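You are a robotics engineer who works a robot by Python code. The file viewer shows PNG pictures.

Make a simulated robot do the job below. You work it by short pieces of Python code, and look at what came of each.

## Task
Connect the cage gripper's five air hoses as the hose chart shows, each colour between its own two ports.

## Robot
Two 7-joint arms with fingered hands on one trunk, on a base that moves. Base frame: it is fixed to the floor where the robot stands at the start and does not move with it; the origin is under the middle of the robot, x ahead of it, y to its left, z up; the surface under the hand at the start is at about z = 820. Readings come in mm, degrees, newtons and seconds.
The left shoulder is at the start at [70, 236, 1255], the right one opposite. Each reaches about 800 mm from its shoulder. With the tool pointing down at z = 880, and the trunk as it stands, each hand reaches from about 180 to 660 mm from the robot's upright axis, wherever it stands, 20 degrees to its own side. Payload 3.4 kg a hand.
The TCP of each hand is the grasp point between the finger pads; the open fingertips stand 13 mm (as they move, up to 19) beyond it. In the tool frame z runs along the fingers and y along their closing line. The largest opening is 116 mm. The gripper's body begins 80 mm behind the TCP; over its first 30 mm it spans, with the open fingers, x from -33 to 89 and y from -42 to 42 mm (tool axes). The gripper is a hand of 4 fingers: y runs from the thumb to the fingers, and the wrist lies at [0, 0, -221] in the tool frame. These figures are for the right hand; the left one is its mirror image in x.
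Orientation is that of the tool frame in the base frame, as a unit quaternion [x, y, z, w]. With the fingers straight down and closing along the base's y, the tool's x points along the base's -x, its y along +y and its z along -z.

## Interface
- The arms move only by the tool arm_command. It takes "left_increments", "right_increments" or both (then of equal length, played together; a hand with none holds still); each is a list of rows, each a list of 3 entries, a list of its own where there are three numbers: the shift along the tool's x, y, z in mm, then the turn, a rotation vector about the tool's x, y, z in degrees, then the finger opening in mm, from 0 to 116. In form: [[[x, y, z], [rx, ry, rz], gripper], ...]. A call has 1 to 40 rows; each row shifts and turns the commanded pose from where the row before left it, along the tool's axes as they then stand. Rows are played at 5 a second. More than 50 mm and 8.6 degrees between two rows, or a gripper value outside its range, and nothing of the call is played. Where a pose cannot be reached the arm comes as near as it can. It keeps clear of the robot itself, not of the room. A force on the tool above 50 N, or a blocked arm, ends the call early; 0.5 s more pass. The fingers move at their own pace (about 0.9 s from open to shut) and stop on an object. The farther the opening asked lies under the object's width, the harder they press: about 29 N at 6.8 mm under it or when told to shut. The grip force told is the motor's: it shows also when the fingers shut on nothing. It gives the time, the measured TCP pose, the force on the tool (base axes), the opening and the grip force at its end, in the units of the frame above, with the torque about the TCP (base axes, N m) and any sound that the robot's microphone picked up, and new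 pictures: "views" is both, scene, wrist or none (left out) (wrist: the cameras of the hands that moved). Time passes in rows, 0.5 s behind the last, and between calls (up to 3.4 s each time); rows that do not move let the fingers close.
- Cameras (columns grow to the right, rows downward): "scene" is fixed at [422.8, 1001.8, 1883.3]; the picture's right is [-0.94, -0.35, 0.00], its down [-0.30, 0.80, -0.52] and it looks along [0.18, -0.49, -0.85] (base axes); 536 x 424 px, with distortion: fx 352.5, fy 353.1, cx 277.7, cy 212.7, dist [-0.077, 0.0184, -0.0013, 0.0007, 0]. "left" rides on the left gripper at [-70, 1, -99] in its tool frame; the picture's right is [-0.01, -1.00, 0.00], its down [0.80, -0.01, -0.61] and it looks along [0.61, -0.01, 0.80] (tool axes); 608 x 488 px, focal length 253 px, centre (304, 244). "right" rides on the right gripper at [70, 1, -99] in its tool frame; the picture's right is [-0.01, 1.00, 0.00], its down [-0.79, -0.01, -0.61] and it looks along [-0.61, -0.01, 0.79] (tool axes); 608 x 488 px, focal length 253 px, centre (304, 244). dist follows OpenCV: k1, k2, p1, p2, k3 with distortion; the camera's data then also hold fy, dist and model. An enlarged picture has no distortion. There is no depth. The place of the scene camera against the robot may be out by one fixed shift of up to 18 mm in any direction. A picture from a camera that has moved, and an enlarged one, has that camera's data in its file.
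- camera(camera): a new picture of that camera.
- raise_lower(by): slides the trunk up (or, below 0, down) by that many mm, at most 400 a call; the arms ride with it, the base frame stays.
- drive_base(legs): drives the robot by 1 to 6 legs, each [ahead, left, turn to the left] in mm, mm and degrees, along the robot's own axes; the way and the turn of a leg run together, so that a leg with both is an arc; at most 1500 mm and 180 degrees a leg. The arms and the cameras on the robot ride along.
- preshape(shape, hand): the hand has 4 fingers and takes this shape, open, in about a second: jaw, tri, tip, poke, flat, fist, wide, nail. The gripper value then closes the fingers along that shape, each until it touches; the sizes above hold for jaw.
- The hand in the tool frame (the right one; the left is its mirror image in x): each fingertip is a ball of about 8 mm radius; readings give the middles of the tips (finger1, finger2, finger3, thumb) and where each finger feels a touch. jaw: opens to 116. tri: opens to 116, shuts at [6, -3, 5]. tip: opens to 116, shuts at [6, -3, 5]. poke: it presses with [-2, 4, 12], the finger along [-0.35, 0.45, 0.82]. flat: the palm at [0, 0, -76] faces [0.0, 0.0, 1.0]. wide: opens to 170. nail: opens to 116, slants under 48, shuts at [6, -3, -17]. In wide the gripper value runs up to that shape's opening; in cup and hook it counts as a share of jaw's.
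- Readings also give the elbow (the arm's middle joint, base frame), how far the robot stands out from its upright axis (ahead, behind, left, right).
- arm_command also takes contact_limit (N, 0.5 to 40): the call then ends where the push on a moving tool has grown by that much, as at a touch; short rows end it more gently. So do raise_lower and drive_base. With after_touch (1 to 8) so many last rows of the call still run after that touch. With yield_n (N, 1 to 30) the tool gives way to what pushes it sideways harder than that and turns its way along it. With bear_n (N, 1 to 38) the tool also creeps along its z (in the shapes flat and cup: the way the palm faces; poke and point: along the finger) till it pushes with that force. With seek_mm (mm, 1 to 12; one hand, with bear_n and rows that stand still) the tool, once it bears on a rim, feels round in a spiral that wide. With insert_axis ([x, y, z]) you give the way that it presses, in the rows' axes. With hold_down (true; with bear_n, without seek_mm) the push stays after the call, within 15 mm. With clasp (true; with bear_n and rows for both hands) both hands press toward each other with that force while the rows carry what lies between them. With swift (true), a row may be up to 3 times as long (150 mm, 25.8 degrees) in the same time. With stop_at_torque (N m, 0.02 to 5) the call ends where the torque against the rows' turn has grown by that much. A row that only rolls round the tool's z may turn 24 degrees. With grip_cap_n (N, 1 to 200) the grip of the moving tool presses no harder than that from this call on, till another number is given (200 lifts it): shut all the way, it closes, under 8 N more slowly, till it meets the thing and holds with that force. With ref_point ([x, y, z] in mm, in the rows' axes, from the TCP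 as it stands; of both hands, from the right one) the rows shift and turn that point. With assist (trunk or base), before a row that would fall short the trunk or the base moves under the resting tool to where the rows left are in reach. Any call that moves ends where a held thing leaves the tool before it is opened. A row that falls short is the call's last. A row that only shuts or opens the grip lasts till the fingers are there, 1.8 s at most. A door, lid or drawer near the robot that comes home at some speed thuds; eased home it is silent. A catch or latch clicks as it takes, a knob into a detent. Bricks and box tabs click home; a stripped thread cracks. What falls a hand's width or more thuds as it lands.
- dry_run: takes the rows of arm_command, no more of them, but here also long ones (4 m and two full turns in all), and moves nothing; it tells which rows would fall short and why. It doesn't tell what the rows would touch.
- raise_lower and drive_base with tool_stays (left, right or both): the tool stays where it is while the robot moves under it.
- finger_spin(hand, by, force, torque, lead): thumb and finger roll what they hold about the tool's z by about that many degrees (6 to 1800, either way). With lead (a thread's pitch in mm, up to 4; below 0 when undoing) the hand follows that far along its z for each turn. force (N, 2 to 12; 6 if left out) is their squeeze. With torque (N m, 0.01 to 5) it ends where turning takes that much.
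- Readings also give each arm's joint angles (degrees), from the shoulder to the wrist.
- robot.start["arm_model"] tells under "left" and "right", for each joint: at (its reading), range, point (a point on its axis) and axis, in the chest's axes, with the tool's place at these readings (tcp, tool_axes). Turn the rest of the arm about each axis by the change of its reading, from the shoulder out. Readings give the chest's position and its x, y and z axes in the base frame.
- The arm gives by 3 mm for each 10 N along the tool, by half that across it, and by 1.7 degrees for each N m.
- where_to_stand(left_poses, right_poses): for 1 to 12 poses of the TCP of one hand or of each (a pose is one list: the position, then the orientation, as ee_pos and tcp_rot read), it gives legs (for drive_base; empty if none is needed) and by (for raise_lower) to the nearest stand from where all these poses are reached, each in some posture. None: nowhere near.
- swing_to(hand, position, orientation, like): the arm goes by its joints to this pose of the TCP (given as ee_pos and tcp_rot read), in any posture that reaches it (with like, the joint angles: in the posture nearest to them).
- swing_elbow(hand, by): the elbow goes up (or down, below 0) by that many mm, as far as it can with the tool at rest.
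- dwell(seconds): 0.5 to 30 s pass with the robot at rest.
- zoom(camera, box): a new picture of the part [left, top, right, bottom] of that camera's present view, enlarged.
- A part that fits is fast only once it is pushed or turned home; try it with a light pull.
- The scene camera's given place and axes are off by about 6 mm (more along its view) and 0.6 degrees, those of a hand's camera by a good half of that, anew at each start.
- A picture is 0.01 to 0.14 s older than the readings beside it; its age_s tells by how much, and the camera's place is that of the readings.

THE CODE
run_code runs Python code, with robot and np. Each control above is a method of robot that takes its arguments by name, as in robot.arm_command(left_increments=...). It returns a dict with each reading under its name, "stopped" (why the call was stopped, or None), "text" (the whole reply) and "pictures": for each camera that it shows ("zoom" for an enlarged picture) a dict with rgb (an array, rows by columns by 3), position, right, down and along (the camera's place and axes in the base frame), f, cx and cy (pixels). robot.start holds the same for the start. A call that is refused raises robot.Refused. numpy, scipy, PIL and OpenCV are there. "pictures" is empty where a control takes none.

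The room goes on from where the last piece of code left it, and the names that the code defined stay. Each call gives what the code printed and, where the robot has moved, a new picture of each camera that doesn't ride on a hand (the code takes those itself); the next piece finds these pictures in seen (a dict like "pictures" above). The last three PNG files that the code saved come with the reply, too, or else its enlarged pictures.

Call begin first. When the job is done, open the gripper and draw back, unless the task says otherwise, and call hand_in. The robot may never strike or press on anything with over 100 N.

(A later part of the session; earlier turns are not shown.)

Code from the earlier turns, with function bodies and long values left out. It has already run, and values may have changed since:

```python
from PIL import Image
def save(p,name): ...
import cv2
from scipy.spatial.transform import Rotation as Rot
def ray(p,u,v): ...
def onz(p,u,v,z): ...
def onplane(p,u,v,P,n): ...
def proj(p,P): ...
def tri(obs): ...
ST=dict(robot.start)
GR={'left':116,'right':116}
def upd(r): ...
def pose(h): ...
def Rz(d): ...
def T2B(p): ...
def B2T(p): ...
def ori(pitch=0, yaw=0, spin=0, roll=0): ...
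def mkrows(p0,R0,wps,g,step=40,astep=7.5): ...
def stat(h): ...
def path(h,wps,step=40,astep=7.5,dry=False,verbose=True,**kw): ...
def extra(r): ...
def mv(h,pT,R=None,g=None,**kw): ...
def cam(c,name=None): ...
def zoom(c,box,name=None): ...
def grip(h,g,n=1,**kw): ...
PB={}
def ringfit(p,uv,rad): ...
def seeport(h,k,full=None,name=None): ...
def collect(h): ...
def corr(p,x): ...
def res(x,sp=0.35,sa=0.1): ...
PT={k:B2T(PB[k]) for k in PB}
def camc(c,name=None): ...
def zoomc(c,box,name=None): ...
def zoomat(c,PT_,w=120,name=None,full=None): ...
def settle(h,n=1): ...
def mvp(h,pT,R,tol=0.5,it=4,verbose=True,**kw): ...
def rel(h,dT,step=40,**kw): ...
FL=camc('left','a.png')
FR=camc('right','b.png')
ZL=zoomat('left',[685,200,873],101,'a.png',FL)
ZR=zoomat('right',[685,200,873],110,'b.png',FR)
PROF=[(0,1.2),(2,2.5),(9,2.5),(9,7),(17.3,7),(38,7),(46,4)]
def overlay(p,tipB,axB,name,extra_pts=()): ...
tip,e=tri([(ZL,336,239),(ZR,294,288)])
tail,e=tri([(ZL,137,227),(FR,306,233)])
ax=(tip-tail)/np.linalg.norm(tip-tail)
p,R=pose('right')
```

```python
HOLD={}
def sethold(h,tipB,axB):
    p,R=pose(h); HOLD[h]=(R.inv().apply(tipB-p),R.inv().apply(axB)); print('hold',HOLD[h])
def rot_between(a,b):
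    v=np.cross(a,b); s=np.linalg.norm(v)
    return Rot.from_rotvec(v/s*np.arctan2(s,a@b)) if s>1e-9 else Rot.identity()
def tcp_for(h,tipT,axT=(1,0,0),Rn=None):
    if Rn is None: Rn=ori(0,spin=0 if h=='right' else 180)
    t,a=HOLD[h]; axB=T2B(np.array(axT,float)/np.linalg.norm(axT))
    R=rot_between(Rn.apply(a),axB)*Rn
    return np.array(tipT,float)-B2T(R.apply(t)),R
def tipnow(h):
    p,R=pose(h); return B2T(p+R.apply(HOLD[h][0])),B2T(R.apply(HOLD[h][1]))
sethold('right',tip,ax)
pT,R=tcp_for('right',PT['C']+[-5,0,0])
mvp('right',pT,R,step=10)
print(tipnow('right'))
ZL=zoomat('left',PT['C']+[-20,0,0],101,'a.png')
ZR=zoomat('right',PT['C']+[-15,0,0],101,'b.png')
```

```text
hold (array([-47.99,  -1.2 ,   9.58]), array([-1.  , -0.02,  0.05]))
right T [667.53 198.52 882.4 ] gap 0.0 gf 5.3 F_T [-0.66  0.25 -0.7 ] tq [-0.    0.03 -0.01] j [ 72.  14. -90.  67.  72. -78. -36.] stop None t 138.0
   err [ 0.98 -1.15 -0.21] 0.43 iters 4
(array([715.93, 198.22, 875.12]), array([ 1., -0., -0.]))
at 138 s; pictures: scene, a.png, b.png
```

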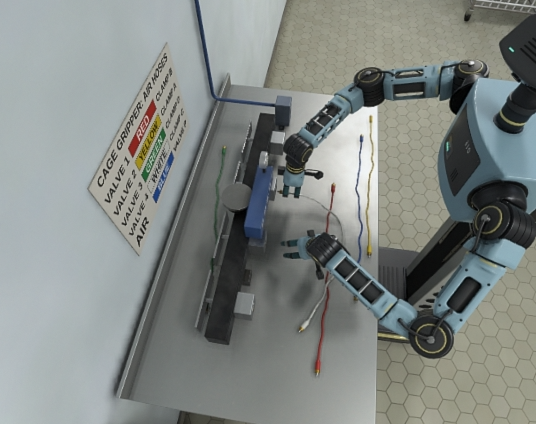

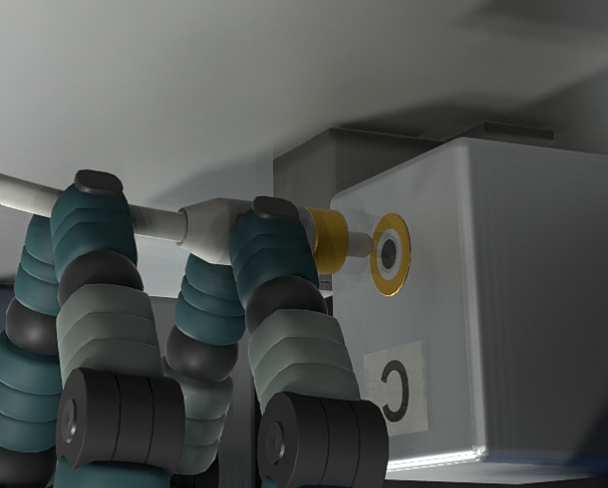

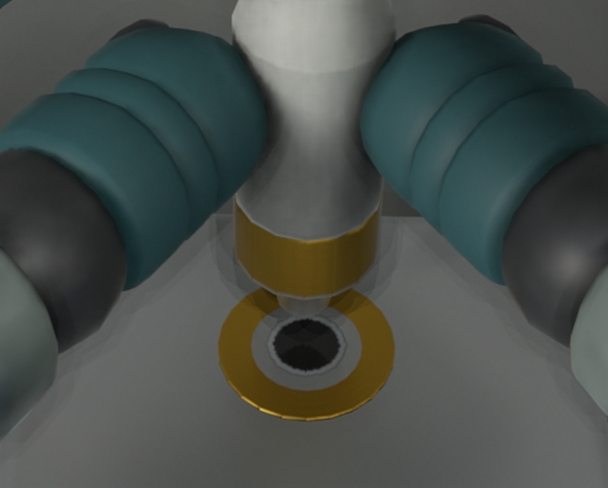

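```python
def offs(tL,tR,pL,pR):
    t,e=tri([(ZL,*tL),(ZR,*tR)]); q,e2=tri([(ZL,*pL),(ZR,*pR)])
    d=B2T(q-t); print('tip',B2T(t),e,'port',B2T(q),e2,'port-tip',d); return d
d=offs((374,246),(303,317),(389,256),(306,345))
def step(h,dT,n=1,still=0,show=True,**kw):
    p,R=pose(h); v=R.inv().apply(T2B(np.array(dT,float)))/n
    rows=[[[float(a) for a in v],[0,0,0],float(GR[h])]]*n+[[[0,0,0],[0,0,0],float(GR[h])]]*still
    r=upd(robot.arm_command(**{h+'_increments':rows},**kw))
    if show: stat(h); extra(r)
    return r
step('right',[0,d[1],d[2]],1,1)
for i in range(5):
    r=step('right',[3,0,0],3,2,contact_limit=5)
    if r['stopped']: break
ZL=zoomat('left',PT['C']+[-20,0,0],101,'a.png')
ZR=zoomat('right',PT['C']+[-15,0,0],101,'b.png')
```

```text
tip [716.3  199.2  874.32] [0.3, 0.3] port [719.38 199.63 875.96] [0.17, 0.17] port-tip [3.08 0.43 1.64]
right T [666.55 198.73 882.7 ] gap 0.0 gf 5.1 F_T [ 0.52  0.5  -0.6 ] tq [ 0.01 -0.01  0.  ] j [ 72.  14. -90.  67.  72. -78. -36.] stop None t 138.6
   > right_touch: [-, [-17.8, 7.0, 8.8], [-19.4, -6.1, 5.8], -]
   > right joints allow a turn about the tool's z of: [240.0, -130.0]
right T [671.03 200.52 884.5 ] gap 0.0 gf 4.9 F_T [ 0.8   0.85 -0.2 ] tq [-0.02 -0.03  0.01] j [ 72.  13. -89.  65.  73. -78. -36.] stop None t 139.7
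   > left_mean force: [0.17, 0.09, 0.11]
   > right_mean force: [0.0, 0.02, -0.15]
   > right_touch: [-, [-18.2, 7.0, 7.6], [-19.3, -6.3, 7.1], -]
   > right joints allow a turn about the tool's z of: [240.0, -130.0]
right T [673.67 199.03 884.5 ] gap 0.0 gf 4.9 F_T [-2.27  0.39  0.2 ] tq [-0.03  0.04 -0.01] j [ 72.  12. -89.  64.  73. -78. -37.] stop None t 140.9
   > left_mean force: [-0.42, -0.01, -0.07]
   > right_mean force: [-2.21, -0.1, -0.35]
   > right_touch: [-, [-18.0, 7.6, 8.4], [-19.4, -6.7, 7.2], -]
   > right joints allow a turn about the tool's z of: [240.0, -130.0]
right T [674.87 200.31 885.1 ] gap 0.0 gf 4.7 F_T [-5.11  0.49 -0.2 ] tq [-0.03  0.03 -0.04] j [ 72.  12. -89.  63.  73. -78. -38.] stop None t 142.1
   > left_mean force: [0.04, 0.24, -0.05]
   > right_mean force: [-4.75, -1.02, -0.19]
   > right_touch: [-, [-17.4, 7.4, 8.1], [-20.1, -6.3, 7.2], -]
   > right joints allow a turn about the tool's z of: [240.0, -130.0]
right T [676.2  201.25 885.5 ] gap 0.0 gf 5.0 F_T [-7.77 -0.47  1.4 ] tq [-0.    0.07 -0.03] j [ 72.  11. -89.  62.  73. -78. -38.] stop None t 143.3
   > left_mean force: [-0.02, 0.27, -0.04]
   > right_mean force: [-7.1, -1.91, -0.27]
   > right_touch: [-, [-17.5, 5.9, 8.3], [-18.4, -5.9, 7.4], -]
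   > right joints allow a turn about the tool's z of: [240.0, -130.0]
right T [677.79 201.52 886.3 ] gap 0.0 gf 5.4 F_T [-10.55  -0.07   0.8 ] tq [-0.    0.04 -0.04] j [ 72.  11. -89.  61.  73. -78. -39.] stop None t 144.5
   > left_mean force: [-0.06, -0.14, -0.05]
   > right_mean force: [-10.23, -2.37, 0.63]
   > right_touch: [-, [-17.6, 5.6, 7.5], [-19.1, -6.4, 7.5], -]
   > right joints allow a turn about the tool's z of: [220.0, -130.0]
at 145 s; pictures: scene, a.png, b.png
```

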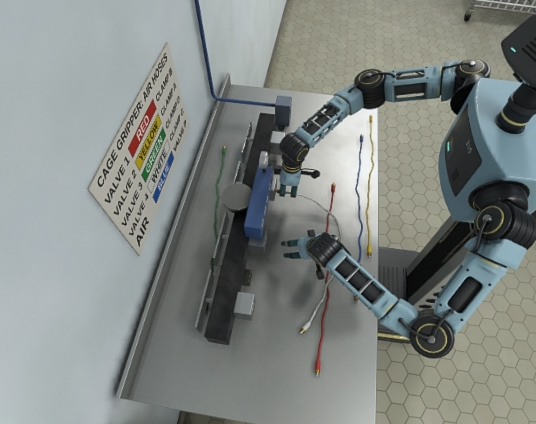

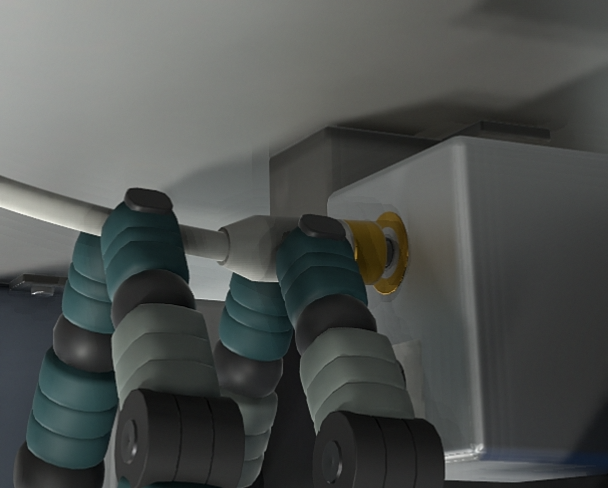

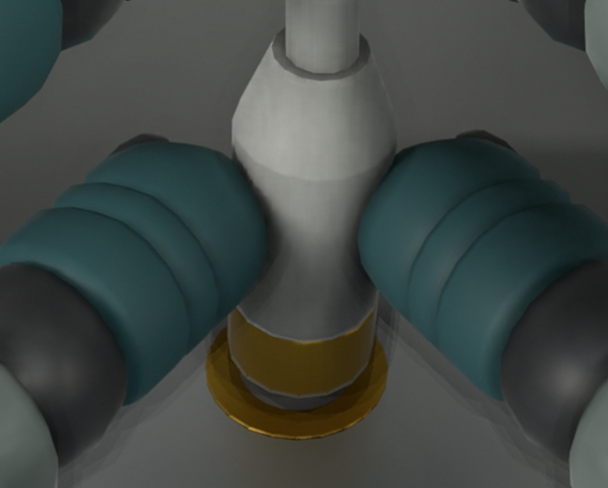

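```python
def brief(h,r):
    p,R=pose(h)
    snd=[l for l in r['text'].split('\n') if any(w in l.lower() for w in('sound','click','heard','microphone','thud'))]
    mf=r.get(h+'_mean force',r[h+'_wrist_force'])
    print(B2T(p),'F',B2T(mf),'gf',r[h+'_grasp_force'],snd,r['stopped'])
    return B2T(mf),snd
r=step('right',[0,-1.5,-1],1,2,show=False); brief('right',r)
for i in range(4):
    r=step('right',[2,0,0],2,2,show=False); f,s=brief('right',r)
    if s or f[0]<-18: break
print(r['text'])
ZL=zoomat('left',PT['C']+[-20,0,0],101,'a.png')
ZR=zoomat('right',PT['C']+[-15,0,0],101,'b.png')
```

```text
[677.83 198.85 884.4 ] F [-10.71   0.83   0.45] gf 5.2 [] None
[680.85 199.12 883.9 ] F [-9.12  0.05  0.65] gf 5.3 ['heard: snap'] None
time: 146.1
left_ee_pos: [498.3, 514.6, 892.7]
left_tcp_rot: [0.854, -0.451, 0.229, 0.121]
left_wrist_force: [1.0, -0.6, 0.0]
left_mean force: [0.05, -0.3, 0.03]
left_torque: [-0.01, 0.0, 0.0]
left_finger_gap: 115.8
left_grasp_force: 0.0
left_shape: jaw
left_fingertips: [[-18.4, 66.1, 5.5], [18.5, 66.6, 5.4], [19.6, -65.8, 4.6], [-19.7, -65.7, 4.9]]
left_joint angles: [26.2, 47.8, -41.4, 105.2, -112.0, 67.3, 57.2]
left_elbow: [151.3, 715.5, 1086.4]
right_ee_pos: [623.4, 338.5, 883.9]
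right_tcp_rot: [-0.117, 0.993, 0.0, 0.025]
right_wrist_force: [-8.1, -3.0, 1.3]
right_mean force: [-8.92, -1.88, 0.65]
right_torque: [0.02, 0.02, 0.01]
right_finger_gap: 0.0
right_grasp_force: 5.3
right_shape: jaw
right_fingertips: [[19.2, 8.8, 6.9], [-18.9, 11.0, 4.7], [-18.6, -12.1, 3.6], [19.0, -8.5, 6.2]]
right_touch: [-, [-17.5, 5.8, 7.8], [-19.5, -5.4, 7.3], -]
right_joint angles: [71.9, 10.8, -88.8, 60.3, 73.1, -77.7, -39.4]
right_elbow: [458.6, 84.0, 1169.7]
right joints allow a turn about the tool's z of: [220.0, -130.0]
trunk travel left (down, up): [-761.0, 179.0]
robot x, y, heading: [74.2, 262.9, 13.0]
stands out: [595.0, 263.0, 505.0, 324.0]
chest position: [76.7, 262.9, 1254.4]
chest axes: [[0.9744, 0.2247, -0.0012], [-0.2247, 0.9744, -0.0009], [0.001, 0.0011, 1.0]]
heard: snap
at 146 s; pictures: scene, a.png, b.png
```

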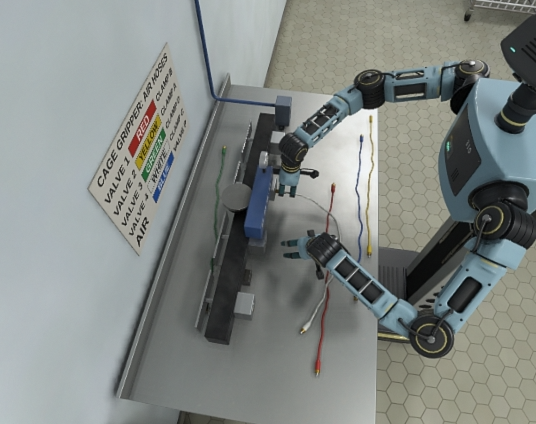

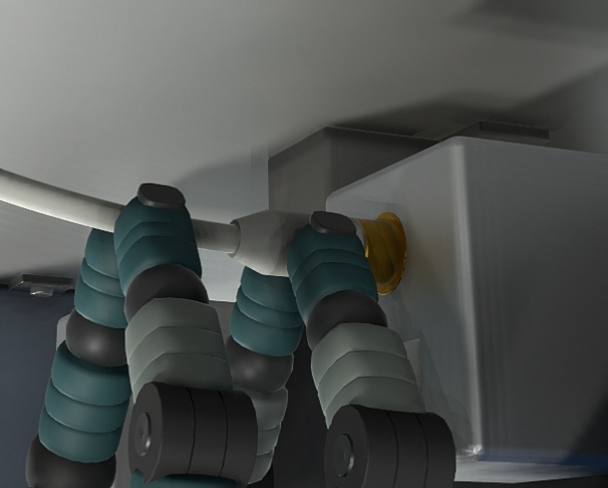

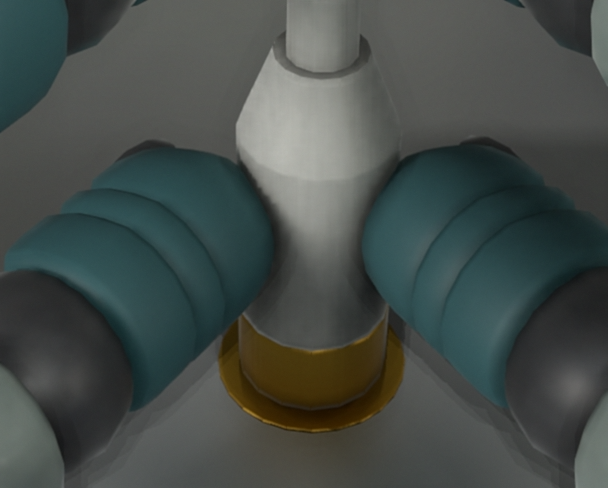

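```python
def pulltest(h,lim=3.0):
    for i in range(10):
        r=step(h,[-1.5,0,0],1,2,show=False); f,s=brief(h,r)
        if f[0]>lim or s: break
    ok=f[0]>lim and not s
    if ok:
        r=step(h,[f[0]*0.6,0,0],1,2,show=False); brief(h,r)
    print('pull test',ok); return ok
ok=pulltest('right')
if ok:
    grip('right',24,2)
    step('right',[-3,0,25],4,0)
    step('right',[-30,0,40],3,0)
ZL=zoomat('left',PT['C']+[-20,0,0],101,'a.png')
```

```text
[679.86 199.23 885.8 ] F [-6.49  0.45 -0.14] gf 4.5 [] None
[679.61 199.49 885.5 ] F [-4.19  0.03  0.6 ] gf 5.1 [] None
[680.2  198.44 883.5 ] F [-0.26  0.51  0.61] gf 5.4 [] None
[679.72 198.13 883.7 ] F [ 3.06  0.71 -0.27] gf 4.9 [] None
[679.96 197.36 885.  ] F [ 3.02  0.57 -0.56] gf 5.4 [] None
pull test True
right T [676.63 198.49 909.  ] gap 24.6 gf 0.0 F_T [0.77 0.24 0.7 ] tq [-0.01 -0.01  0.01] j [ 74.  14. -89.  66.  74. -80. -37.] stop None t 152.3
   > right joints allow a turn about the tool's z of: [210.0, -130.0]
right T [646.82 197.88 948.4 ] gap 24.6 gf 0.1 F_T [ 0.11  0.49 -0.1 ] tq [ 0.02  0.02 -0.02] j [ 77.  19. -87.  80.  75. -85. -29.] stop None t 153.4
   > right joints allow a turn about the tool's z of: [240.0, -140.0]
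at 153 s; pictures: scene, a.png
```

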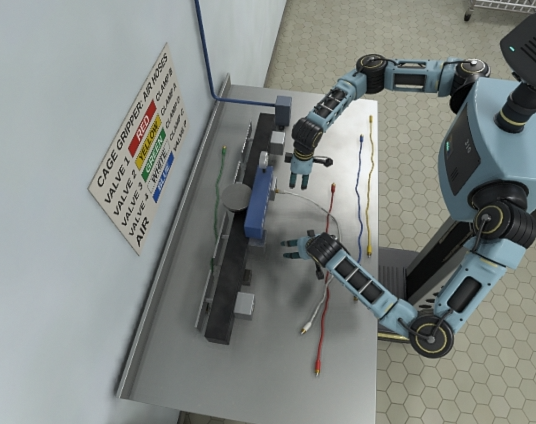

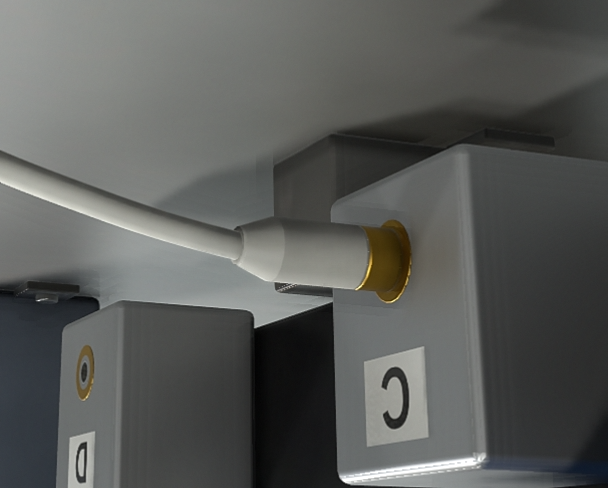

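```python
mv('right',[580,50,1020],ori(10),verbose=False)
mv('left',[570,450,980],ori(10,spin=180,yaw=-30),verbose=False)
S=cam('scene')
t=B2T(onz(S,298,333,827)); b=B2T(onz(S,309,322,827)); print(t,b)
def hover(h,t,yaw,z=885,g=50):
    a=np.array([np.cos(np.radians(yaw)),np.sin(np.radians(yaw)),0])
    p=np.array([t[0],t[1],z])-a*38
    return p,ori(0,yaw=yaw,spin=0 if h=='right' else 180)
yaw=np.degrees(np.arctan2(t[1]-b[1],t[0]-b[0]));print(yaw)
p,R=hover('left',t,yaw)
mv('left',p+[0,0,60],R,dry=True)
```

```text
[599.8  652.81 827.  ] [571.23 616.17 827.  ]
52.048492554343355
every row is in reach
left fingertips at the last pose, as now bent (base frame): [[485.0, 686.0, 938.0], [501.0, 720.0, 938.0], [382.0, 777.0, 938.0], [366.0, 743.0, 938.0]]
at 157 s; pictures: scene
```

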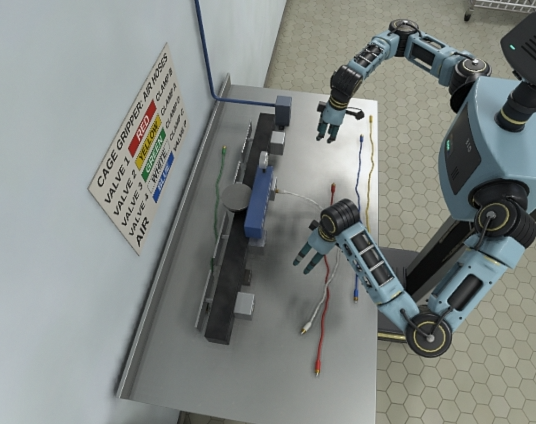

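```python
mv('left',p+[0,0,60],R,g=50,verbose=False)
mv('left',p,R); settle('left')
FL=camc('left','a.png')
ZL=zoomat('left',(t+b)/2,130,'b.png',FL)
```

```text
left T [577.36 621.42 884.7 ] gap 50.0 gf 0.0 F_T [ 0.1  -0.94 -0.6 ] tq [-0.01  0.    0.  ] j [  22.   55.  -27.   95. -122.   92.  160.] stop None t 160.7
   err [ 0.93 -1.42 -0.3 ] ang 0.18
   > left joints allow a turn about the tool's z of: [340.0, -40.0]
at 161 s; pictures: scene, a.png, b.png
```

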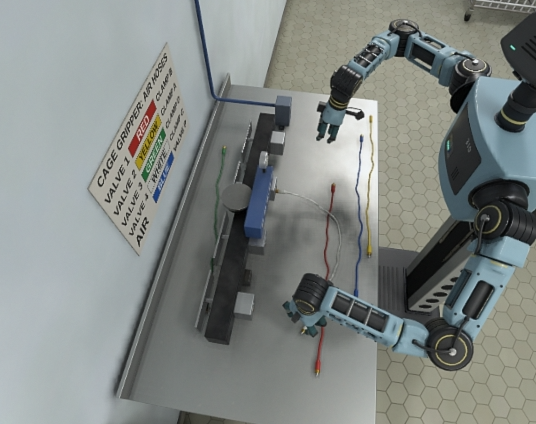

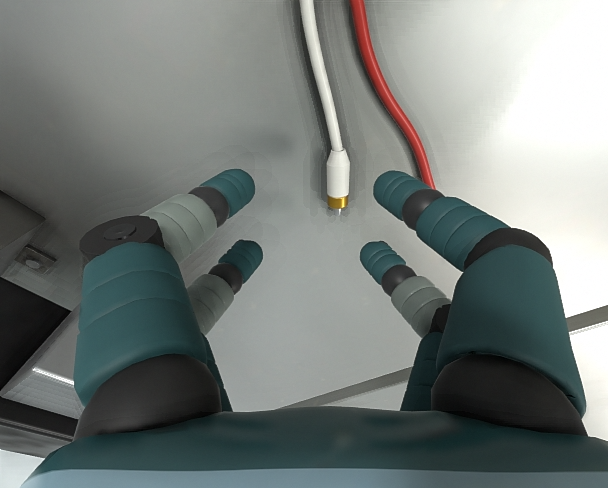

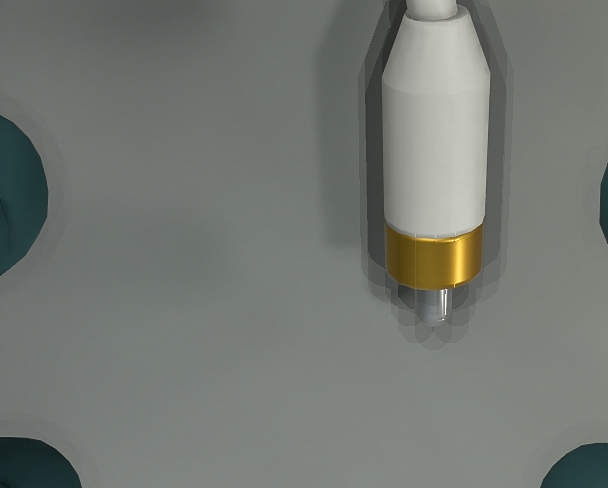

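```python
def SP(h): return 0 if h=='right' else 180
def plug_on_table(Z,tp,tl,name=None):
    t=onz(Z,*tp,827.4); b=onz(Z,*tl,827.4); a=(t-b)/np.linalg.norm(t-b)
    yaw=np.degrees(np.arctan2(B2T(a)[1],B2T(a)[0]))
    print('tip',B2T(t),'len',np.linalg.norm(t-b),'yaw',yaw)
    mid=(t+b)/2; t=mid+a*23
    if name: overlay(Z,t,a,name)
    return B2T(t),yaw
def pick(h,t,yaw,back=48,pitch=-2,g0=30,cap=14,lift=35):
    a=np.array([np.cos(np.radians(yaw)),np.sin(np.radians(yaw)),0])
    R=ori(pitch,yaw=yaw,spin=SP(h)); p=np.array([t[0],t[1],0])-a*back
    z0=B2T(pose(h)[0])[2]
    mv(h,p+[0,0,max(z0,865)],R,g=g0,verbose=False)
    mvp(h,p+[0,0,846],R,tol=0.8,it=3,step=15)
    r=step(h,[0,0,-16],8,0,contact_limit=3,show=False); brief(h,r); print(r.get(h+'_touch'))
    grip(h,18,1,grip_cap_n=cap); r=grip(h,0,3); brief(h,r); print(r.get(h+'_touch'))
    r=step(h,[0,0,lift],5,2,show=False); brief(h,r); print(r.get(h+'_touch'),r[h+'_fingertips'])
t,yaw=plug_on_table(ZL,(433,323),(437,12),'c.png')
pick('left',t,yaw)
FL=camc('left','a.png')
p,R=pose('left')
ZL=zoomat('left',B2T(p+R.apply([22,0,6])),120,'b.png',FL)
```

```text
tip [577.91 655.7  827.4 ] len 45.7747099940706 yaw 56.472884483789706
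left T [550.73 615.62 845.5 ] gap 30.8 gf 0.0 F_T [-0.62 -0.99 -0.8 ] tq [ 0.03 -0.02 -0.02] j [  15.   55.  -26.   96. -122.   87.  165.] stop None t 166.5
   err [-0.72 -0.16 -0.5 ] 0.3 iters 3
[550.54 614.74 837.  ] F [ 0.35 -0.28  0.1 ] gf 0.0 [] stopped in row 7 (left hand): the force on the tool changed by as much as was asked; the commanded pose now lies on the row's line, as far along as the tool got
None
[550.25 614.8  839.7 ] F [-0.05 -0.01  0.82] gf 4.9 [] None
[None, [19.6, 5.8, 7.2], [18.7, -7.1, 6.8], None]
[551.68 614.8  873.4 ] F [-0.38 -0.07 -0.09] gf 4.8 [] None
[None, [19.3, 4.9, 7.6], [18.7, -6.8, 8.1], None] [[-18.8, 6.8, 6.6], [18.9, 10.1, 4.0], [19.8, -11.6, 4.1], [-18.8, -4.2, 4.7]]
at 173 s; pictures: scene, c.png, a.png, b.png
```

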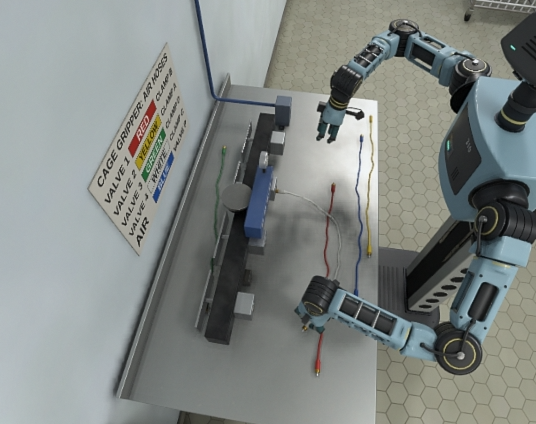

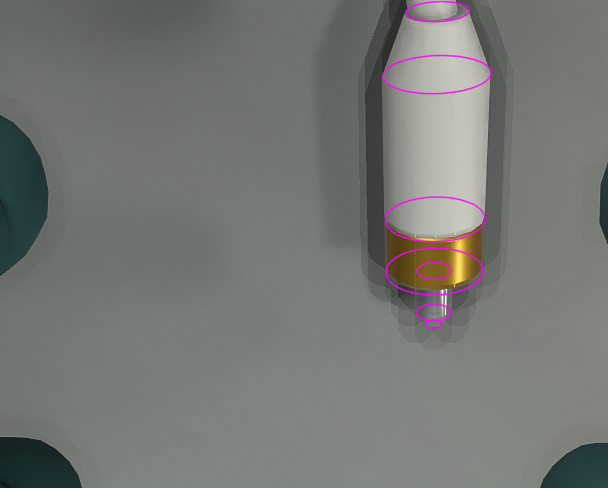

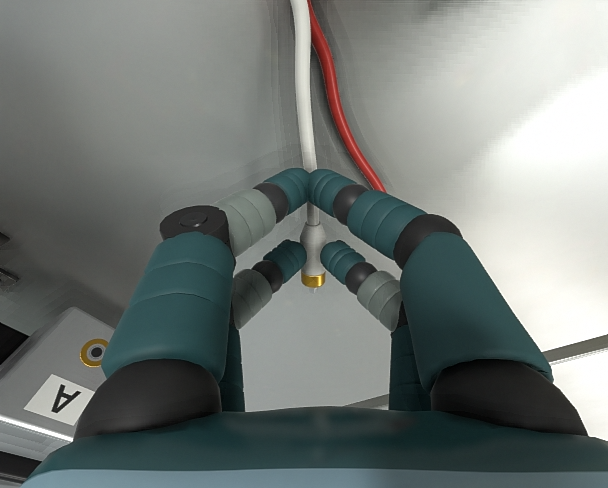

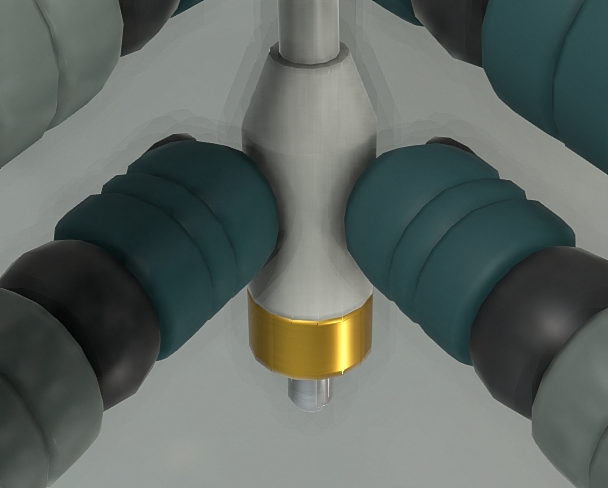

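```python
path('left',[(T2B([570,580,930]),ori(0,spin=180,yaw=45)),(T2B([620,420,965]),ori(0,spin=180,yaw=15)),(T2B([650,259.6,965]),ori(0,spin=180))],step=15,astep=4)
r=settle('left',2); brief('left',r); print(r.get('left_touch'))
mv('right',[600,50,965],ori(30,yaw=65))
FL=camc('left','a.png'); FR=camc('right')
ZL=zoomat('left',[685,259.6,955],130,'b.png',FL)
ZR=zoomat('right',[695,259.6,955],101,'c.png',FR)
```

```text
left T [649.6  258.97 962.8 ] gap 0.0 gf 14.0 F_T [-0.25  0.26  0.7 ] tq [-0.02  0.   -0.01] j [  60.    4.  -57.   70. -130.  104.  140.] stop None t 180.0
   err [-0.4  -0.63 -2.2 ] ang 0.42
   > left joints allow a turn about the tool's z of: [320.0, -40.0]
   > heard: thud
[649.61 259.48 963.2 ] F [ 0.01 -0.18 -0.2 ] gf 13.8 [] None
None
right T [598.79  51.42 965.4 ] gap 24.6 gf 0.0 F_T [ 0.11 -0.43 -0.1 ] tq [0.02 0.02 0.02] j [  67.   69.  -82.  113.   89.  -53. -115.] stop None t 183.7
   err [-1.21  1.42  0.4 ] ang 0.22
   > right joints allow a turn about the tool's z of: [280.0, -50.0]
at 184 s; pictures: scene, a.png, b.png, c.png
```

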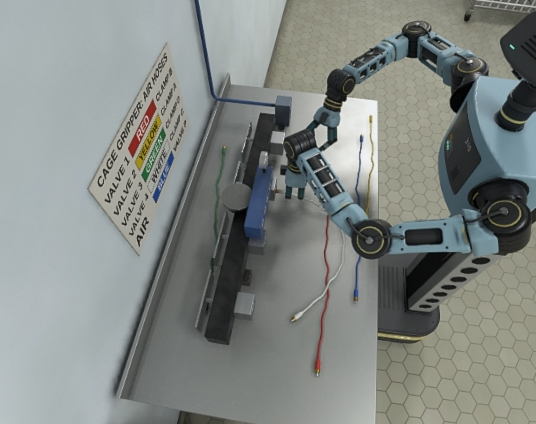

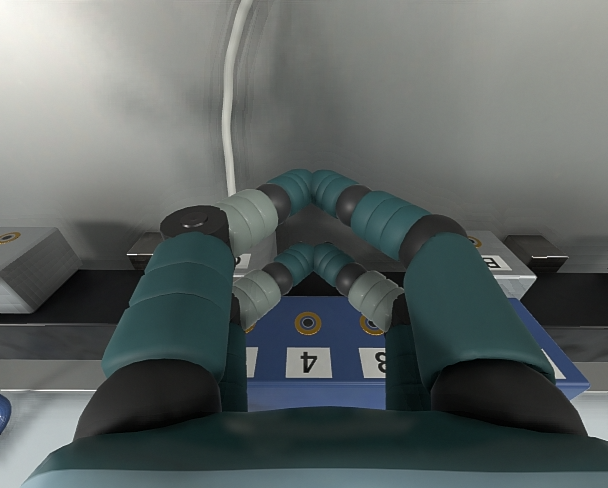

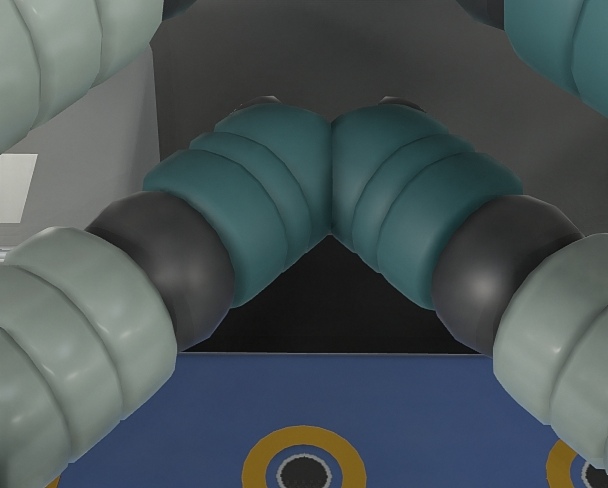

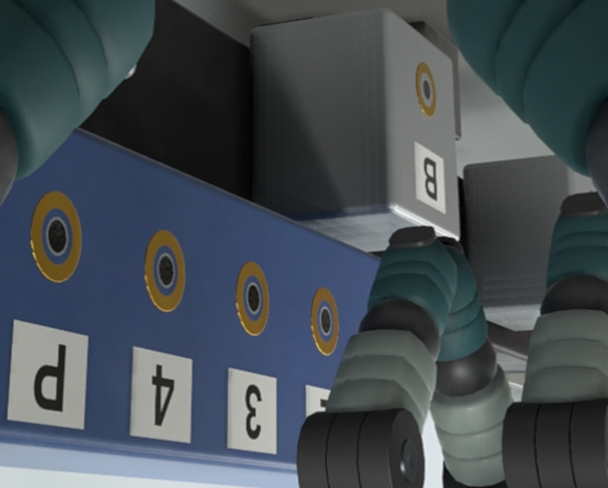

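```python
mv('left',[600,280,990],ori(0,spin=180),verbose=False)
mv('right',[600,70,975],ori(35,yaw=90),g=116,verbose=False)
r=upd(robot.preshape(shape='nail',hand='left')); print(r['text'][:900])
ims=[]
for g in (60,48,36,24,14,0):
    r=grip('left',g,3); print(g,r['left_fingertips'],r['left_finger_gap'],r['left_grasp_force'])
    if g in(48,24,14,0): ims.append(cam('left')['rgb'][120:400,104:504])
    if g==14: Z=zoomat('right',[600,280,1010],200,'b.png')
Image.fromarray(np.vstack([np.hstack(ims[:2]),np.hstack(ims[2:])])).save('a.png')
```

```text
time: 187.0
left_ee_pos: [528.9, 401.2, 989.5]
left_tcp_rot: [0.994, 0.107, -0.003, 0.003]
left_wrist_force: [-0.3, 0.1, -0.2]
left_torque: [0.01, -0.01, 0.05]
left_finger_gap: 115.3
left_grasp_force: 0.1
left_shape: nail
left_fingertips: [[-19.4, 61.2, 6.3], [19.3, 59.0, 6.6], [18.5, -62.7, 4.8], [-18.9, -62.9, 6.0]]
left_joint angles: [58.5, 14.5, -59.1, 89.5, -122.1, 108.6, 150.4]
left_elbow: [311.2, 603.8, 1129.0]
right_ee_pos: [572.6, 196.2, 975.8]
right_tcp_rot: [0.742, -0.601, -0.234, -0.186]
right_wrist_force: [-0.5, -0.2, -0.3]
right_torque: [0.03, 0.0, -0.01]
right_finger_gap: 116.1
right_grasp_force: 0.0
right_shape: jaw
right_fingertips: [[19.3, 65.8, 4.7], [-19.2, 66.2, 4.4], [-18.7, -65.9, 4.7], [18.7, -66.2, 5.0]]
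right_joint angles: [67.4, 61.9, -79.6, 100.3, 108.0, -62.4, -150.2]
right_elbow: [386.2, -139.5, 1207.9]
trunk travel left (down, up): [-764.0, 176.0]
robot x, 
60 [[-18.7, 34.4, -6.3], [18.7, 35.4, -5.7], [19.3, -35.8, -5.3], [-18.9, -36.7, -6.0]] 60.2 0.0
48 [[-19.0, 28.3, -13.8], [18.4, 27.9, -14.1], [19.9, -27.6, -14.4], [-19.0, -28.4, -14.2]] 47.8 0.2
36 [[-19.0, 25.5, -16.5], [19.6, 24.8, -17.0], [18.7, -24.2, -17.6], [-18.8, -24.4, -16.8]] 34.8 0.1
24 [[-19.0, 19.3, -17.2], [18.4, 19.6, -16.7], [18.8, -20.7, -17.0], [-18.6, -21.0, -16.4]] 22.9 0.1
14 [[-18.1, 14.6, -17.0], [18.7, 15.0, -17.9], [19.1, -15.1, -18.5], [-19.0, -14.9, -16.9]] 13.9 0.1
0 [[-19.3, 5.7, -18.2], [19.6, 6.8, -18.6], [19.6, -4.9, -17.9], [-19.4, -4.9, -18.4]] 0.0 14.1
at 196 s; pictures: scene, b.png, a.png
```

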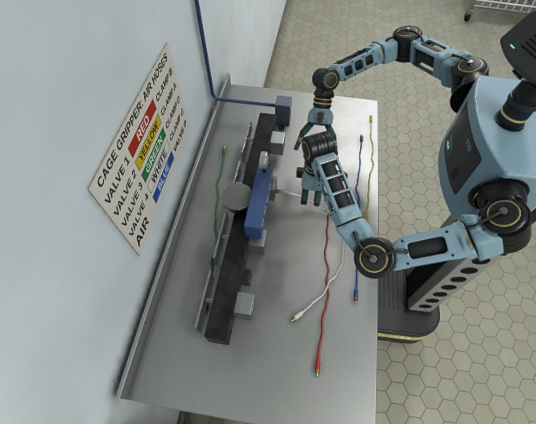

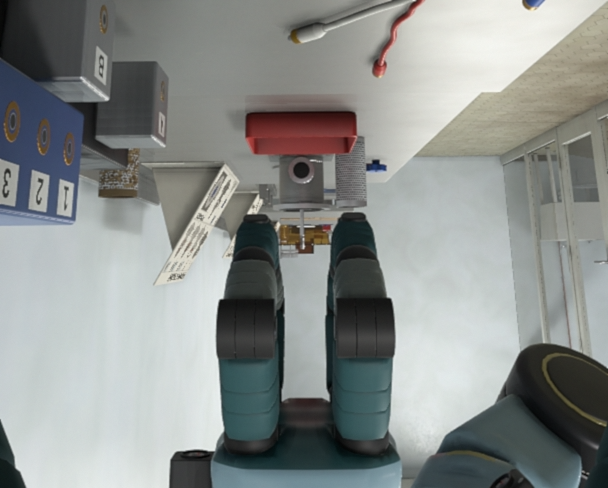

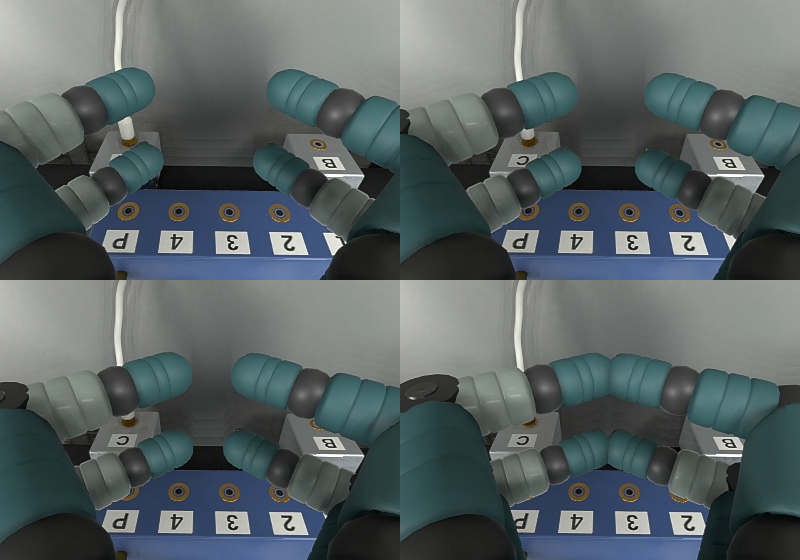

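```python
grip('left',12,2)
mv('left',[590,250,1000],ori(0,spin=180,yaw=-90))
grip('left',12,2)
Z=zoomat('right',[590,230,1020],150,'a.png')
r=upd(robot.preshape(shape='jaw',hand='left')); grip('left',12,3)
Z=zoomat('right',[590,230,1010],150,'b.png')
```

```text
left T [ 589.65  248.61 1000.  ] gap 11.7 gf 0.1 F_T [ 0.22 -0.87 -0.1 ] tq [ 0.02 -0.02  0.  ] j [  72.   14.  -75.   88. -108.  100.   69.] stop None t 199.9
   err [-0.35 -1.39  0.  ] ang 0.54
   > left joints allow a turn about the tool's z of: [240.0, -110.0]
at 204 s; pictures: scene, a.png, b.png
```

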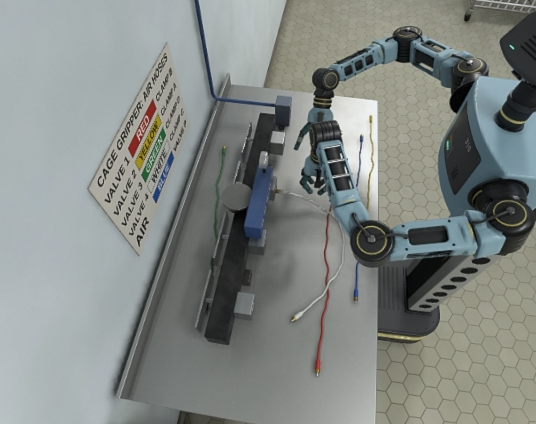

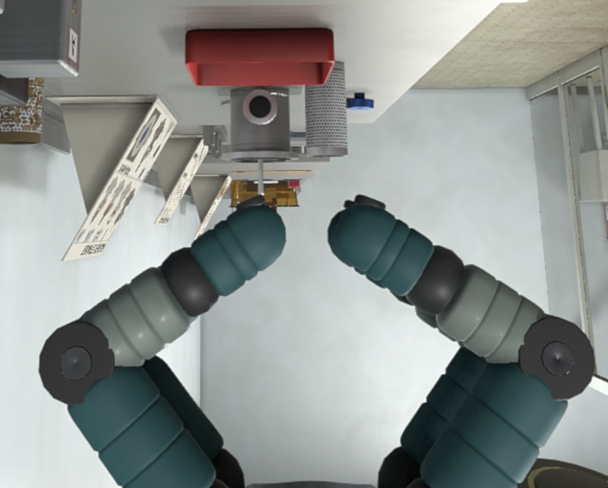

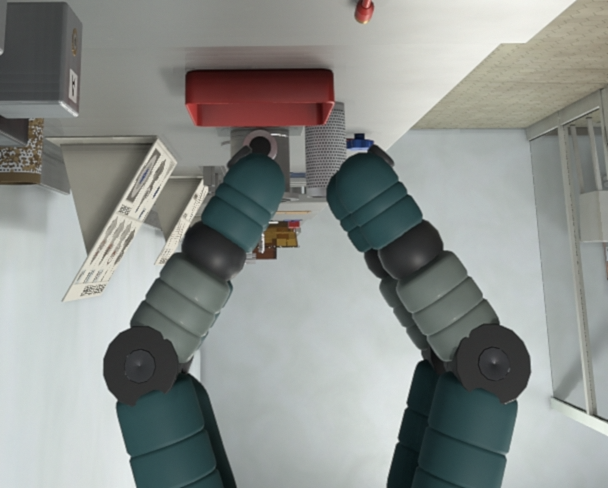

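```python
mv('right',[580,20,1020],ori(10,yaw=20),verbose=False)
mv('left',[580,420,1000],ori(0,spin=180,yaw=-20),g=50,verbose=False)
S=cam('scene')
t=B2T(onz(S,290,322,827)); b=B2T(onz(S,302,313,827)); print(t,b)
t=t+[-15,8,0];b=b+[-15,8,0]
yaw=np.degrees(np.arctan2(t[1]-b[1],t[0]-b[0]));print(yaw)
p,R=hover('left',t,yaw,z=895)
mv('left',p+[0,0,60],R,g=50,verbose=False)
mv('left',p,R); settle('left')
FL=camc('left','a.png')
ZL=zoomat('left',(t+b)/2,150,'b.png',FL)
```

```text
[627.14 624.26 827.  ] [594.89 592.28 827.  ]
44.75112989824459
left T [584.66 603.58 894.2 ] gap 49.9 gf 0.1 F_T [-0.87 -0.22  0.7 ] tq [ 0.    0.   -0.02] j [  45.   64.  -58.   95. -109.   82.  161.] stop None t 212.9
   err [-0.5  -1.93 -0.8 ] ang 0.29
   > left joints allow a turn about the tool's z of: [330.0, -10.0]
at 213 s; pictures: scene, a.png, b.png
```

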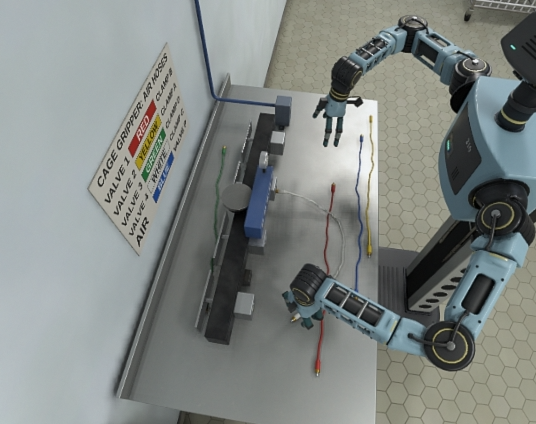

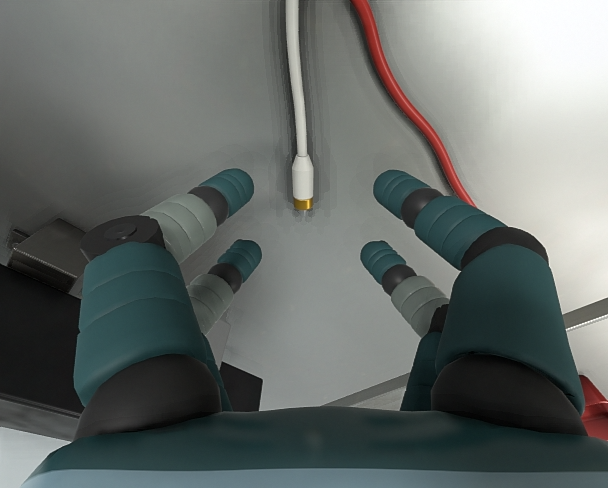

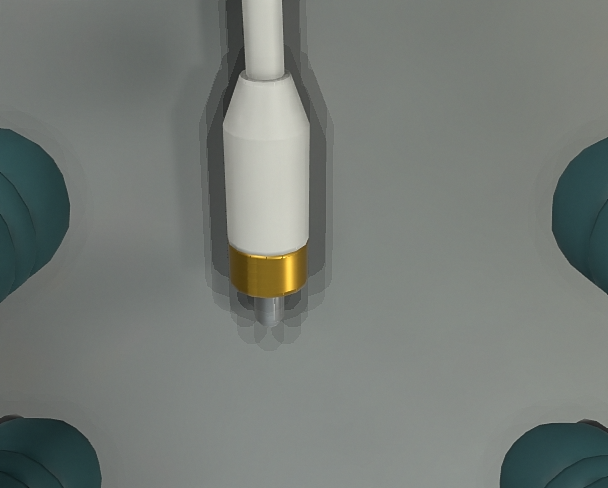

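```python
t,yaw=plug_on_table(ZL,(269,322),(265,74))
h='left'
a=np.array([np.cos(np.radians(yaw)),np.sin(np.radians(yaw)),0])
R=ori(-4,yaw=yaw,spin=SP(h)); p=np.array([t[0],t[1],0])-a*47
mv(h,p+[0,0,865],R,g=24,verbose=False)
mvp(h,p+[0,0,846],R,tol=0.8,it=3,step=15)
r=step(h,[0,0,-7],3,1,show=False); brief(h,r); print(r.get(h+'_touch'),r[h+'_fingertips'])
r=grip(h,24,6,bear_n=5); brief(h,r); print(r.get(h+'_touch'),r[h+'_fingertips']); extra(r)
r=grip(h,24,4,bear_n=8); brief(h,r); print(r.get(h+'_touch'),r[h+'_fingertips']); extra(r)
FL=camc('left','a.png')
```

```text
tip [611.42 622.14 827.4 ] len 45.04993109667234 yaw 45.75773092094231
left T [578.75 588.59 845.4 ] gap 23.3 gf 0.1 F_T [-0.07  0.63  0.1 ] tq [-0.02  0.    0.  ] j [  42.   59.  -60.   89. -109.   78.  161.] stop None t 217.1
   err [-0.21 -0.23 -0.6 ] 0.32 iters 3
[577.54 587.72 838.  ] F [ 0.37 -0.18 -0.3 ] gf 0.0 [] None
None [[-18.8, 19.8, 4.9], [19.1, 19.9, 4.6], [19.2, -20.4, 5.2], [-19.1, -20.4, 4.3]]
[577.36 588.28 835.1 ] F [-0.04  0.6   2.69] gf 0.1 [] None
[None, [22.2, 21.4, 13.7], [22.4, -22.2, 14.5], None] [[-18.8, 19.8, 4.9], [19.1, 19.9, 4.6], [19.2, -20.4, 5.2], [-19.1, -20.4, 4.3]]
   > left_mean force: [-0.17, 0.58, 2.69]
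   > left_touch: [-, [22.2, 21.4, 13.7], [22.4, -22.2, 14.5], -]
   > right_mean force: [0.04, -0.05, -0.04]
   > left joints allow a turn about the tool's z of: [330.0, -10.0]
[577.53 588.14 835.  ] F [-0.15  0.32  6.68] gf 0.1 [] None
[None, [23.2, 21.8, 14.1], [22.7, -22.0, 13.7], None] [[-18.8, 19.8, 4.9], [19.1, 19.9, 4.6], [19.2, -20.4, 5.2], [-19.1, -20.4, 4.3]]
   > left_mean force: [-0.21, 0.28, 6.68]
   > left_touch: [-, [23.2, 21.8, 14.1], [22.7, -22.0, 13.7], -]
   > right_mean force: [-0.05, -0.11, 0.06]
   > left joints allow a turn about the tool's z of: [330.0, -10.0]
at 221 s; pictures: scene, a.png
```

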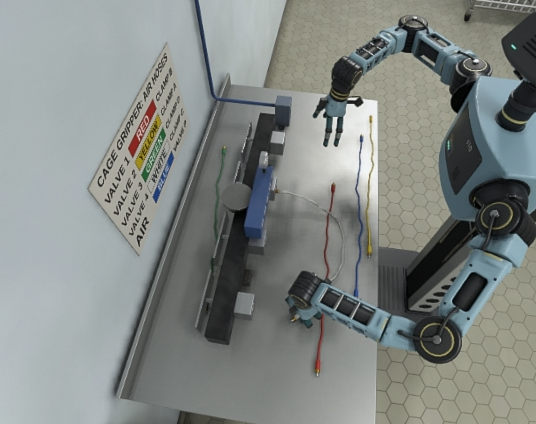

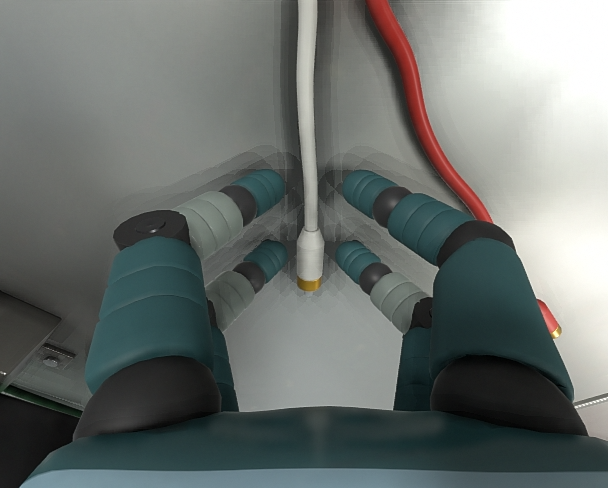

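```python
def tinfo(h,r):
    brief(h,r); print('    ',r.get(h+'_touch'),r[h+'_fingertips'],r[h+'_finger_gap'])
r=grip(h,24,3,bear_n=4); tinfo(h,r)
r=grip(h,6,8,bear_n=4,grip_cap_n=8); tinfo(h,r)
r=step(h,[0,0,24],4,2,show=False); tinfo(h,r)
p,R=pose(h)
Za=zoomat(h,B2T(p+R.apply([22,0,6])),120,'a.png')
for i in range(2):
    r=upd(robot.dwell(seconds=5)); tinfo(h,r)
Zb=zoomat(h,B2T(p+R.apply([22,0,6])),120,'b.png')
```

```text
[577.53 588.14 835.1 ] F [-0.5   0.58  5.69] gf 0.2 [] None
     [None, [23.5, 22.1, 13.6], [22.6, -21.5, 13.6], None] [[-18.8, 19.8, 4.9], [19.1, 19.9, 4.6], [19.2, -20.4, 5.2], [-19.1, -20.4, 4.3]] 23.4
[577.78 588.8  835.6 ] F [-1.07  1.22  4.59] gf 0.0 [] None
     [None, [20.4, 8.5, 9.1], [20.1, -9.1, 8.4], None] [[-18.5, 11.4, 3.9], [19.5, 13.4, 5.6], [19.3, -13.0, 5.1], [-19.1, -11.2, 3.7]] 6.7
[577.68 590.25 858.4 ] F [-0.15 -0.07 -0.08] gf 0.2 [] None
     [None, [19.6, 8.4, 7.8], [19.1, -6.1, 5.8], None] [[-18.5, 11.4, 3.9], [19.5, 13.4, 5.6], [18.6, -13.2, 4.9], [-19.1, -11.2, 3.7]] 6.5
[577.8  590.33 858.4 ] F [-0.09 -0.01 -0.09] gf 0.1 [] None
     [None, [18.5, 7.0, 5.9], [18.6, -6.9, 7.4], None] [[-18.5, 11.4, 3.9], [18.7, 12.3, 4.6], [18.6, -13.2, 4.9], [-19.1, -11.2, 3.7]] 6.5
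[577.8  590.33 858.4 ] F [-0.1  -0.03 -0.18] gf 0.0 [] None
     [None, [18.3, 5.5, 6.2], [19.0, -7.2, 7.1], None] [[-18.5, 11.4, 3.9], [19.0, 11.7, 4.9], [18.6, -13.2, 4.9], [-19.1, -11.2, 3.7]] 6.4
at 235 s; pictures: scene, a.png, b.png
```

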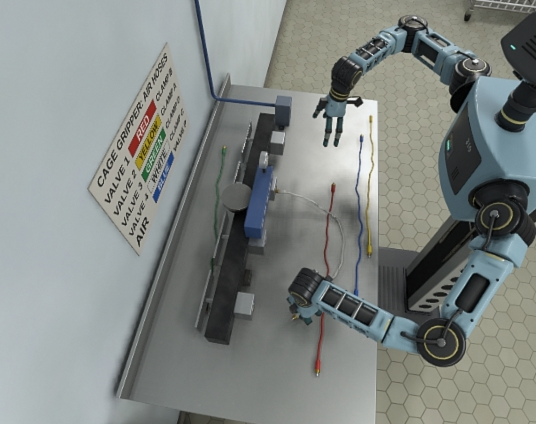

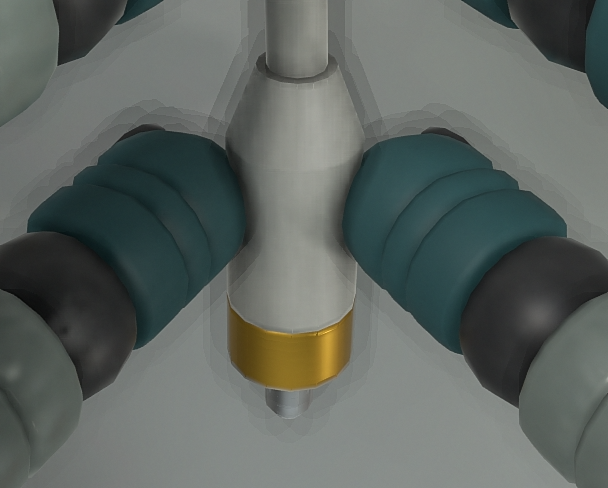

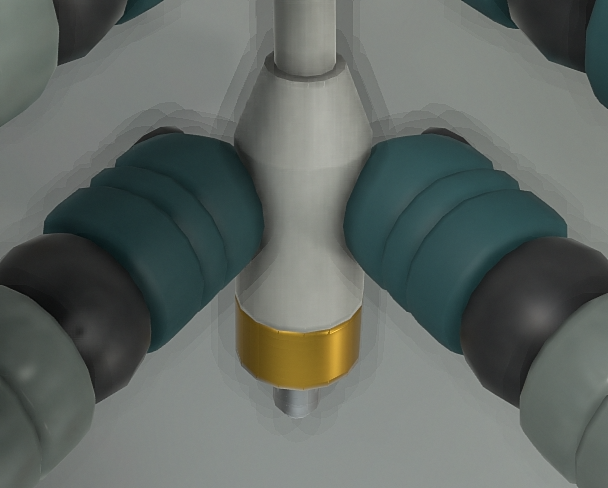

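```python
def held(h,r): 
    t=r.get(h+'_touch'); return t is not None and t[1] is not None and t[2] is not None
def carry(h,wps,step=15,astep=4):
    for p,R in wps:
        r=mv(h,p,R,step=step,astep=astep,verbose=False); tinfo(h,r)
        if not held(h,r) or r['stopped']: print('NOT HELD / STOP'); return False
    return True
ok=carry('left',[([600,520,885],ori(-2,spin=180,yaw=35)),([630,420,905],ori(0,spin=180,yaw=20)),([640,330,935],ori(0,spin=180,yaw=8)),([655,259.6,963],ori(0,spin=180))])
settle('left',2)
mv('right',[600,50,965],ori(30,yaw=65))
FL=camc('left','a.png'); FR=camc('right')
ZL=zoomat('left',[685,259.6,955],130,'b.png',FL)
ZR=zoomat('right',[695,259.6,955],101,'c.png',FR)
```

```text
[599.22 518.58 885.2 ] F [ 0.49 -0.11 -0.3 ] gf 0.0 [] None
     [None, [18.8, 6.2, 6.0], [18.9, -6.8, 5.7], None] [[-18.5, 11.4, 3.9], [19.0, 11.7, 4.9], [19.1, -11.0, 5.5], [-19.1, -11.2, 3.7]] 6.7
[630.78 418.96 905.1 ] F [ 0.43 -0.4  -0.4 ] gf 0.1 [] None
     [None, [18.3, 6.6, 6.6], [19.0, -6.6, 5.8], None] [[-18.5, 11.4, 3.9], [19.0, 11.7, 4.9], [19.1, -11.0, 5.5], [-19.1, -11.2, 3.7]] 6.7
[640.08 330.4  936.2 ] F [-0.64  0.34  0.1 ] gf 0.0 ['heard: thud'] None
     None [[-18.5, 11.4, 3.9], [18.6, 5.1, 3.0], [19.2, -5.8, 3.0], [-19.1, -11.2, 3.7]] 5.5
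NOT HELD / STOP
right T [600.19  50.81 964.8 ] gap 116.1 gf 0.0 F_T [-0.57  0.22  0.1 ] tq [ 0.02 -0.    0.  ] j [  67.   70.  -83.  114.   89.  -52. -115.] stop None t 245.3
   err [ 0.19  0.81 -0.2 ] ang 0.69
   > right joints allow a turn about the tool's z of: [280.0, -50.0]
at 245 s; pictures: scene, a.png, b.png, c.png
```

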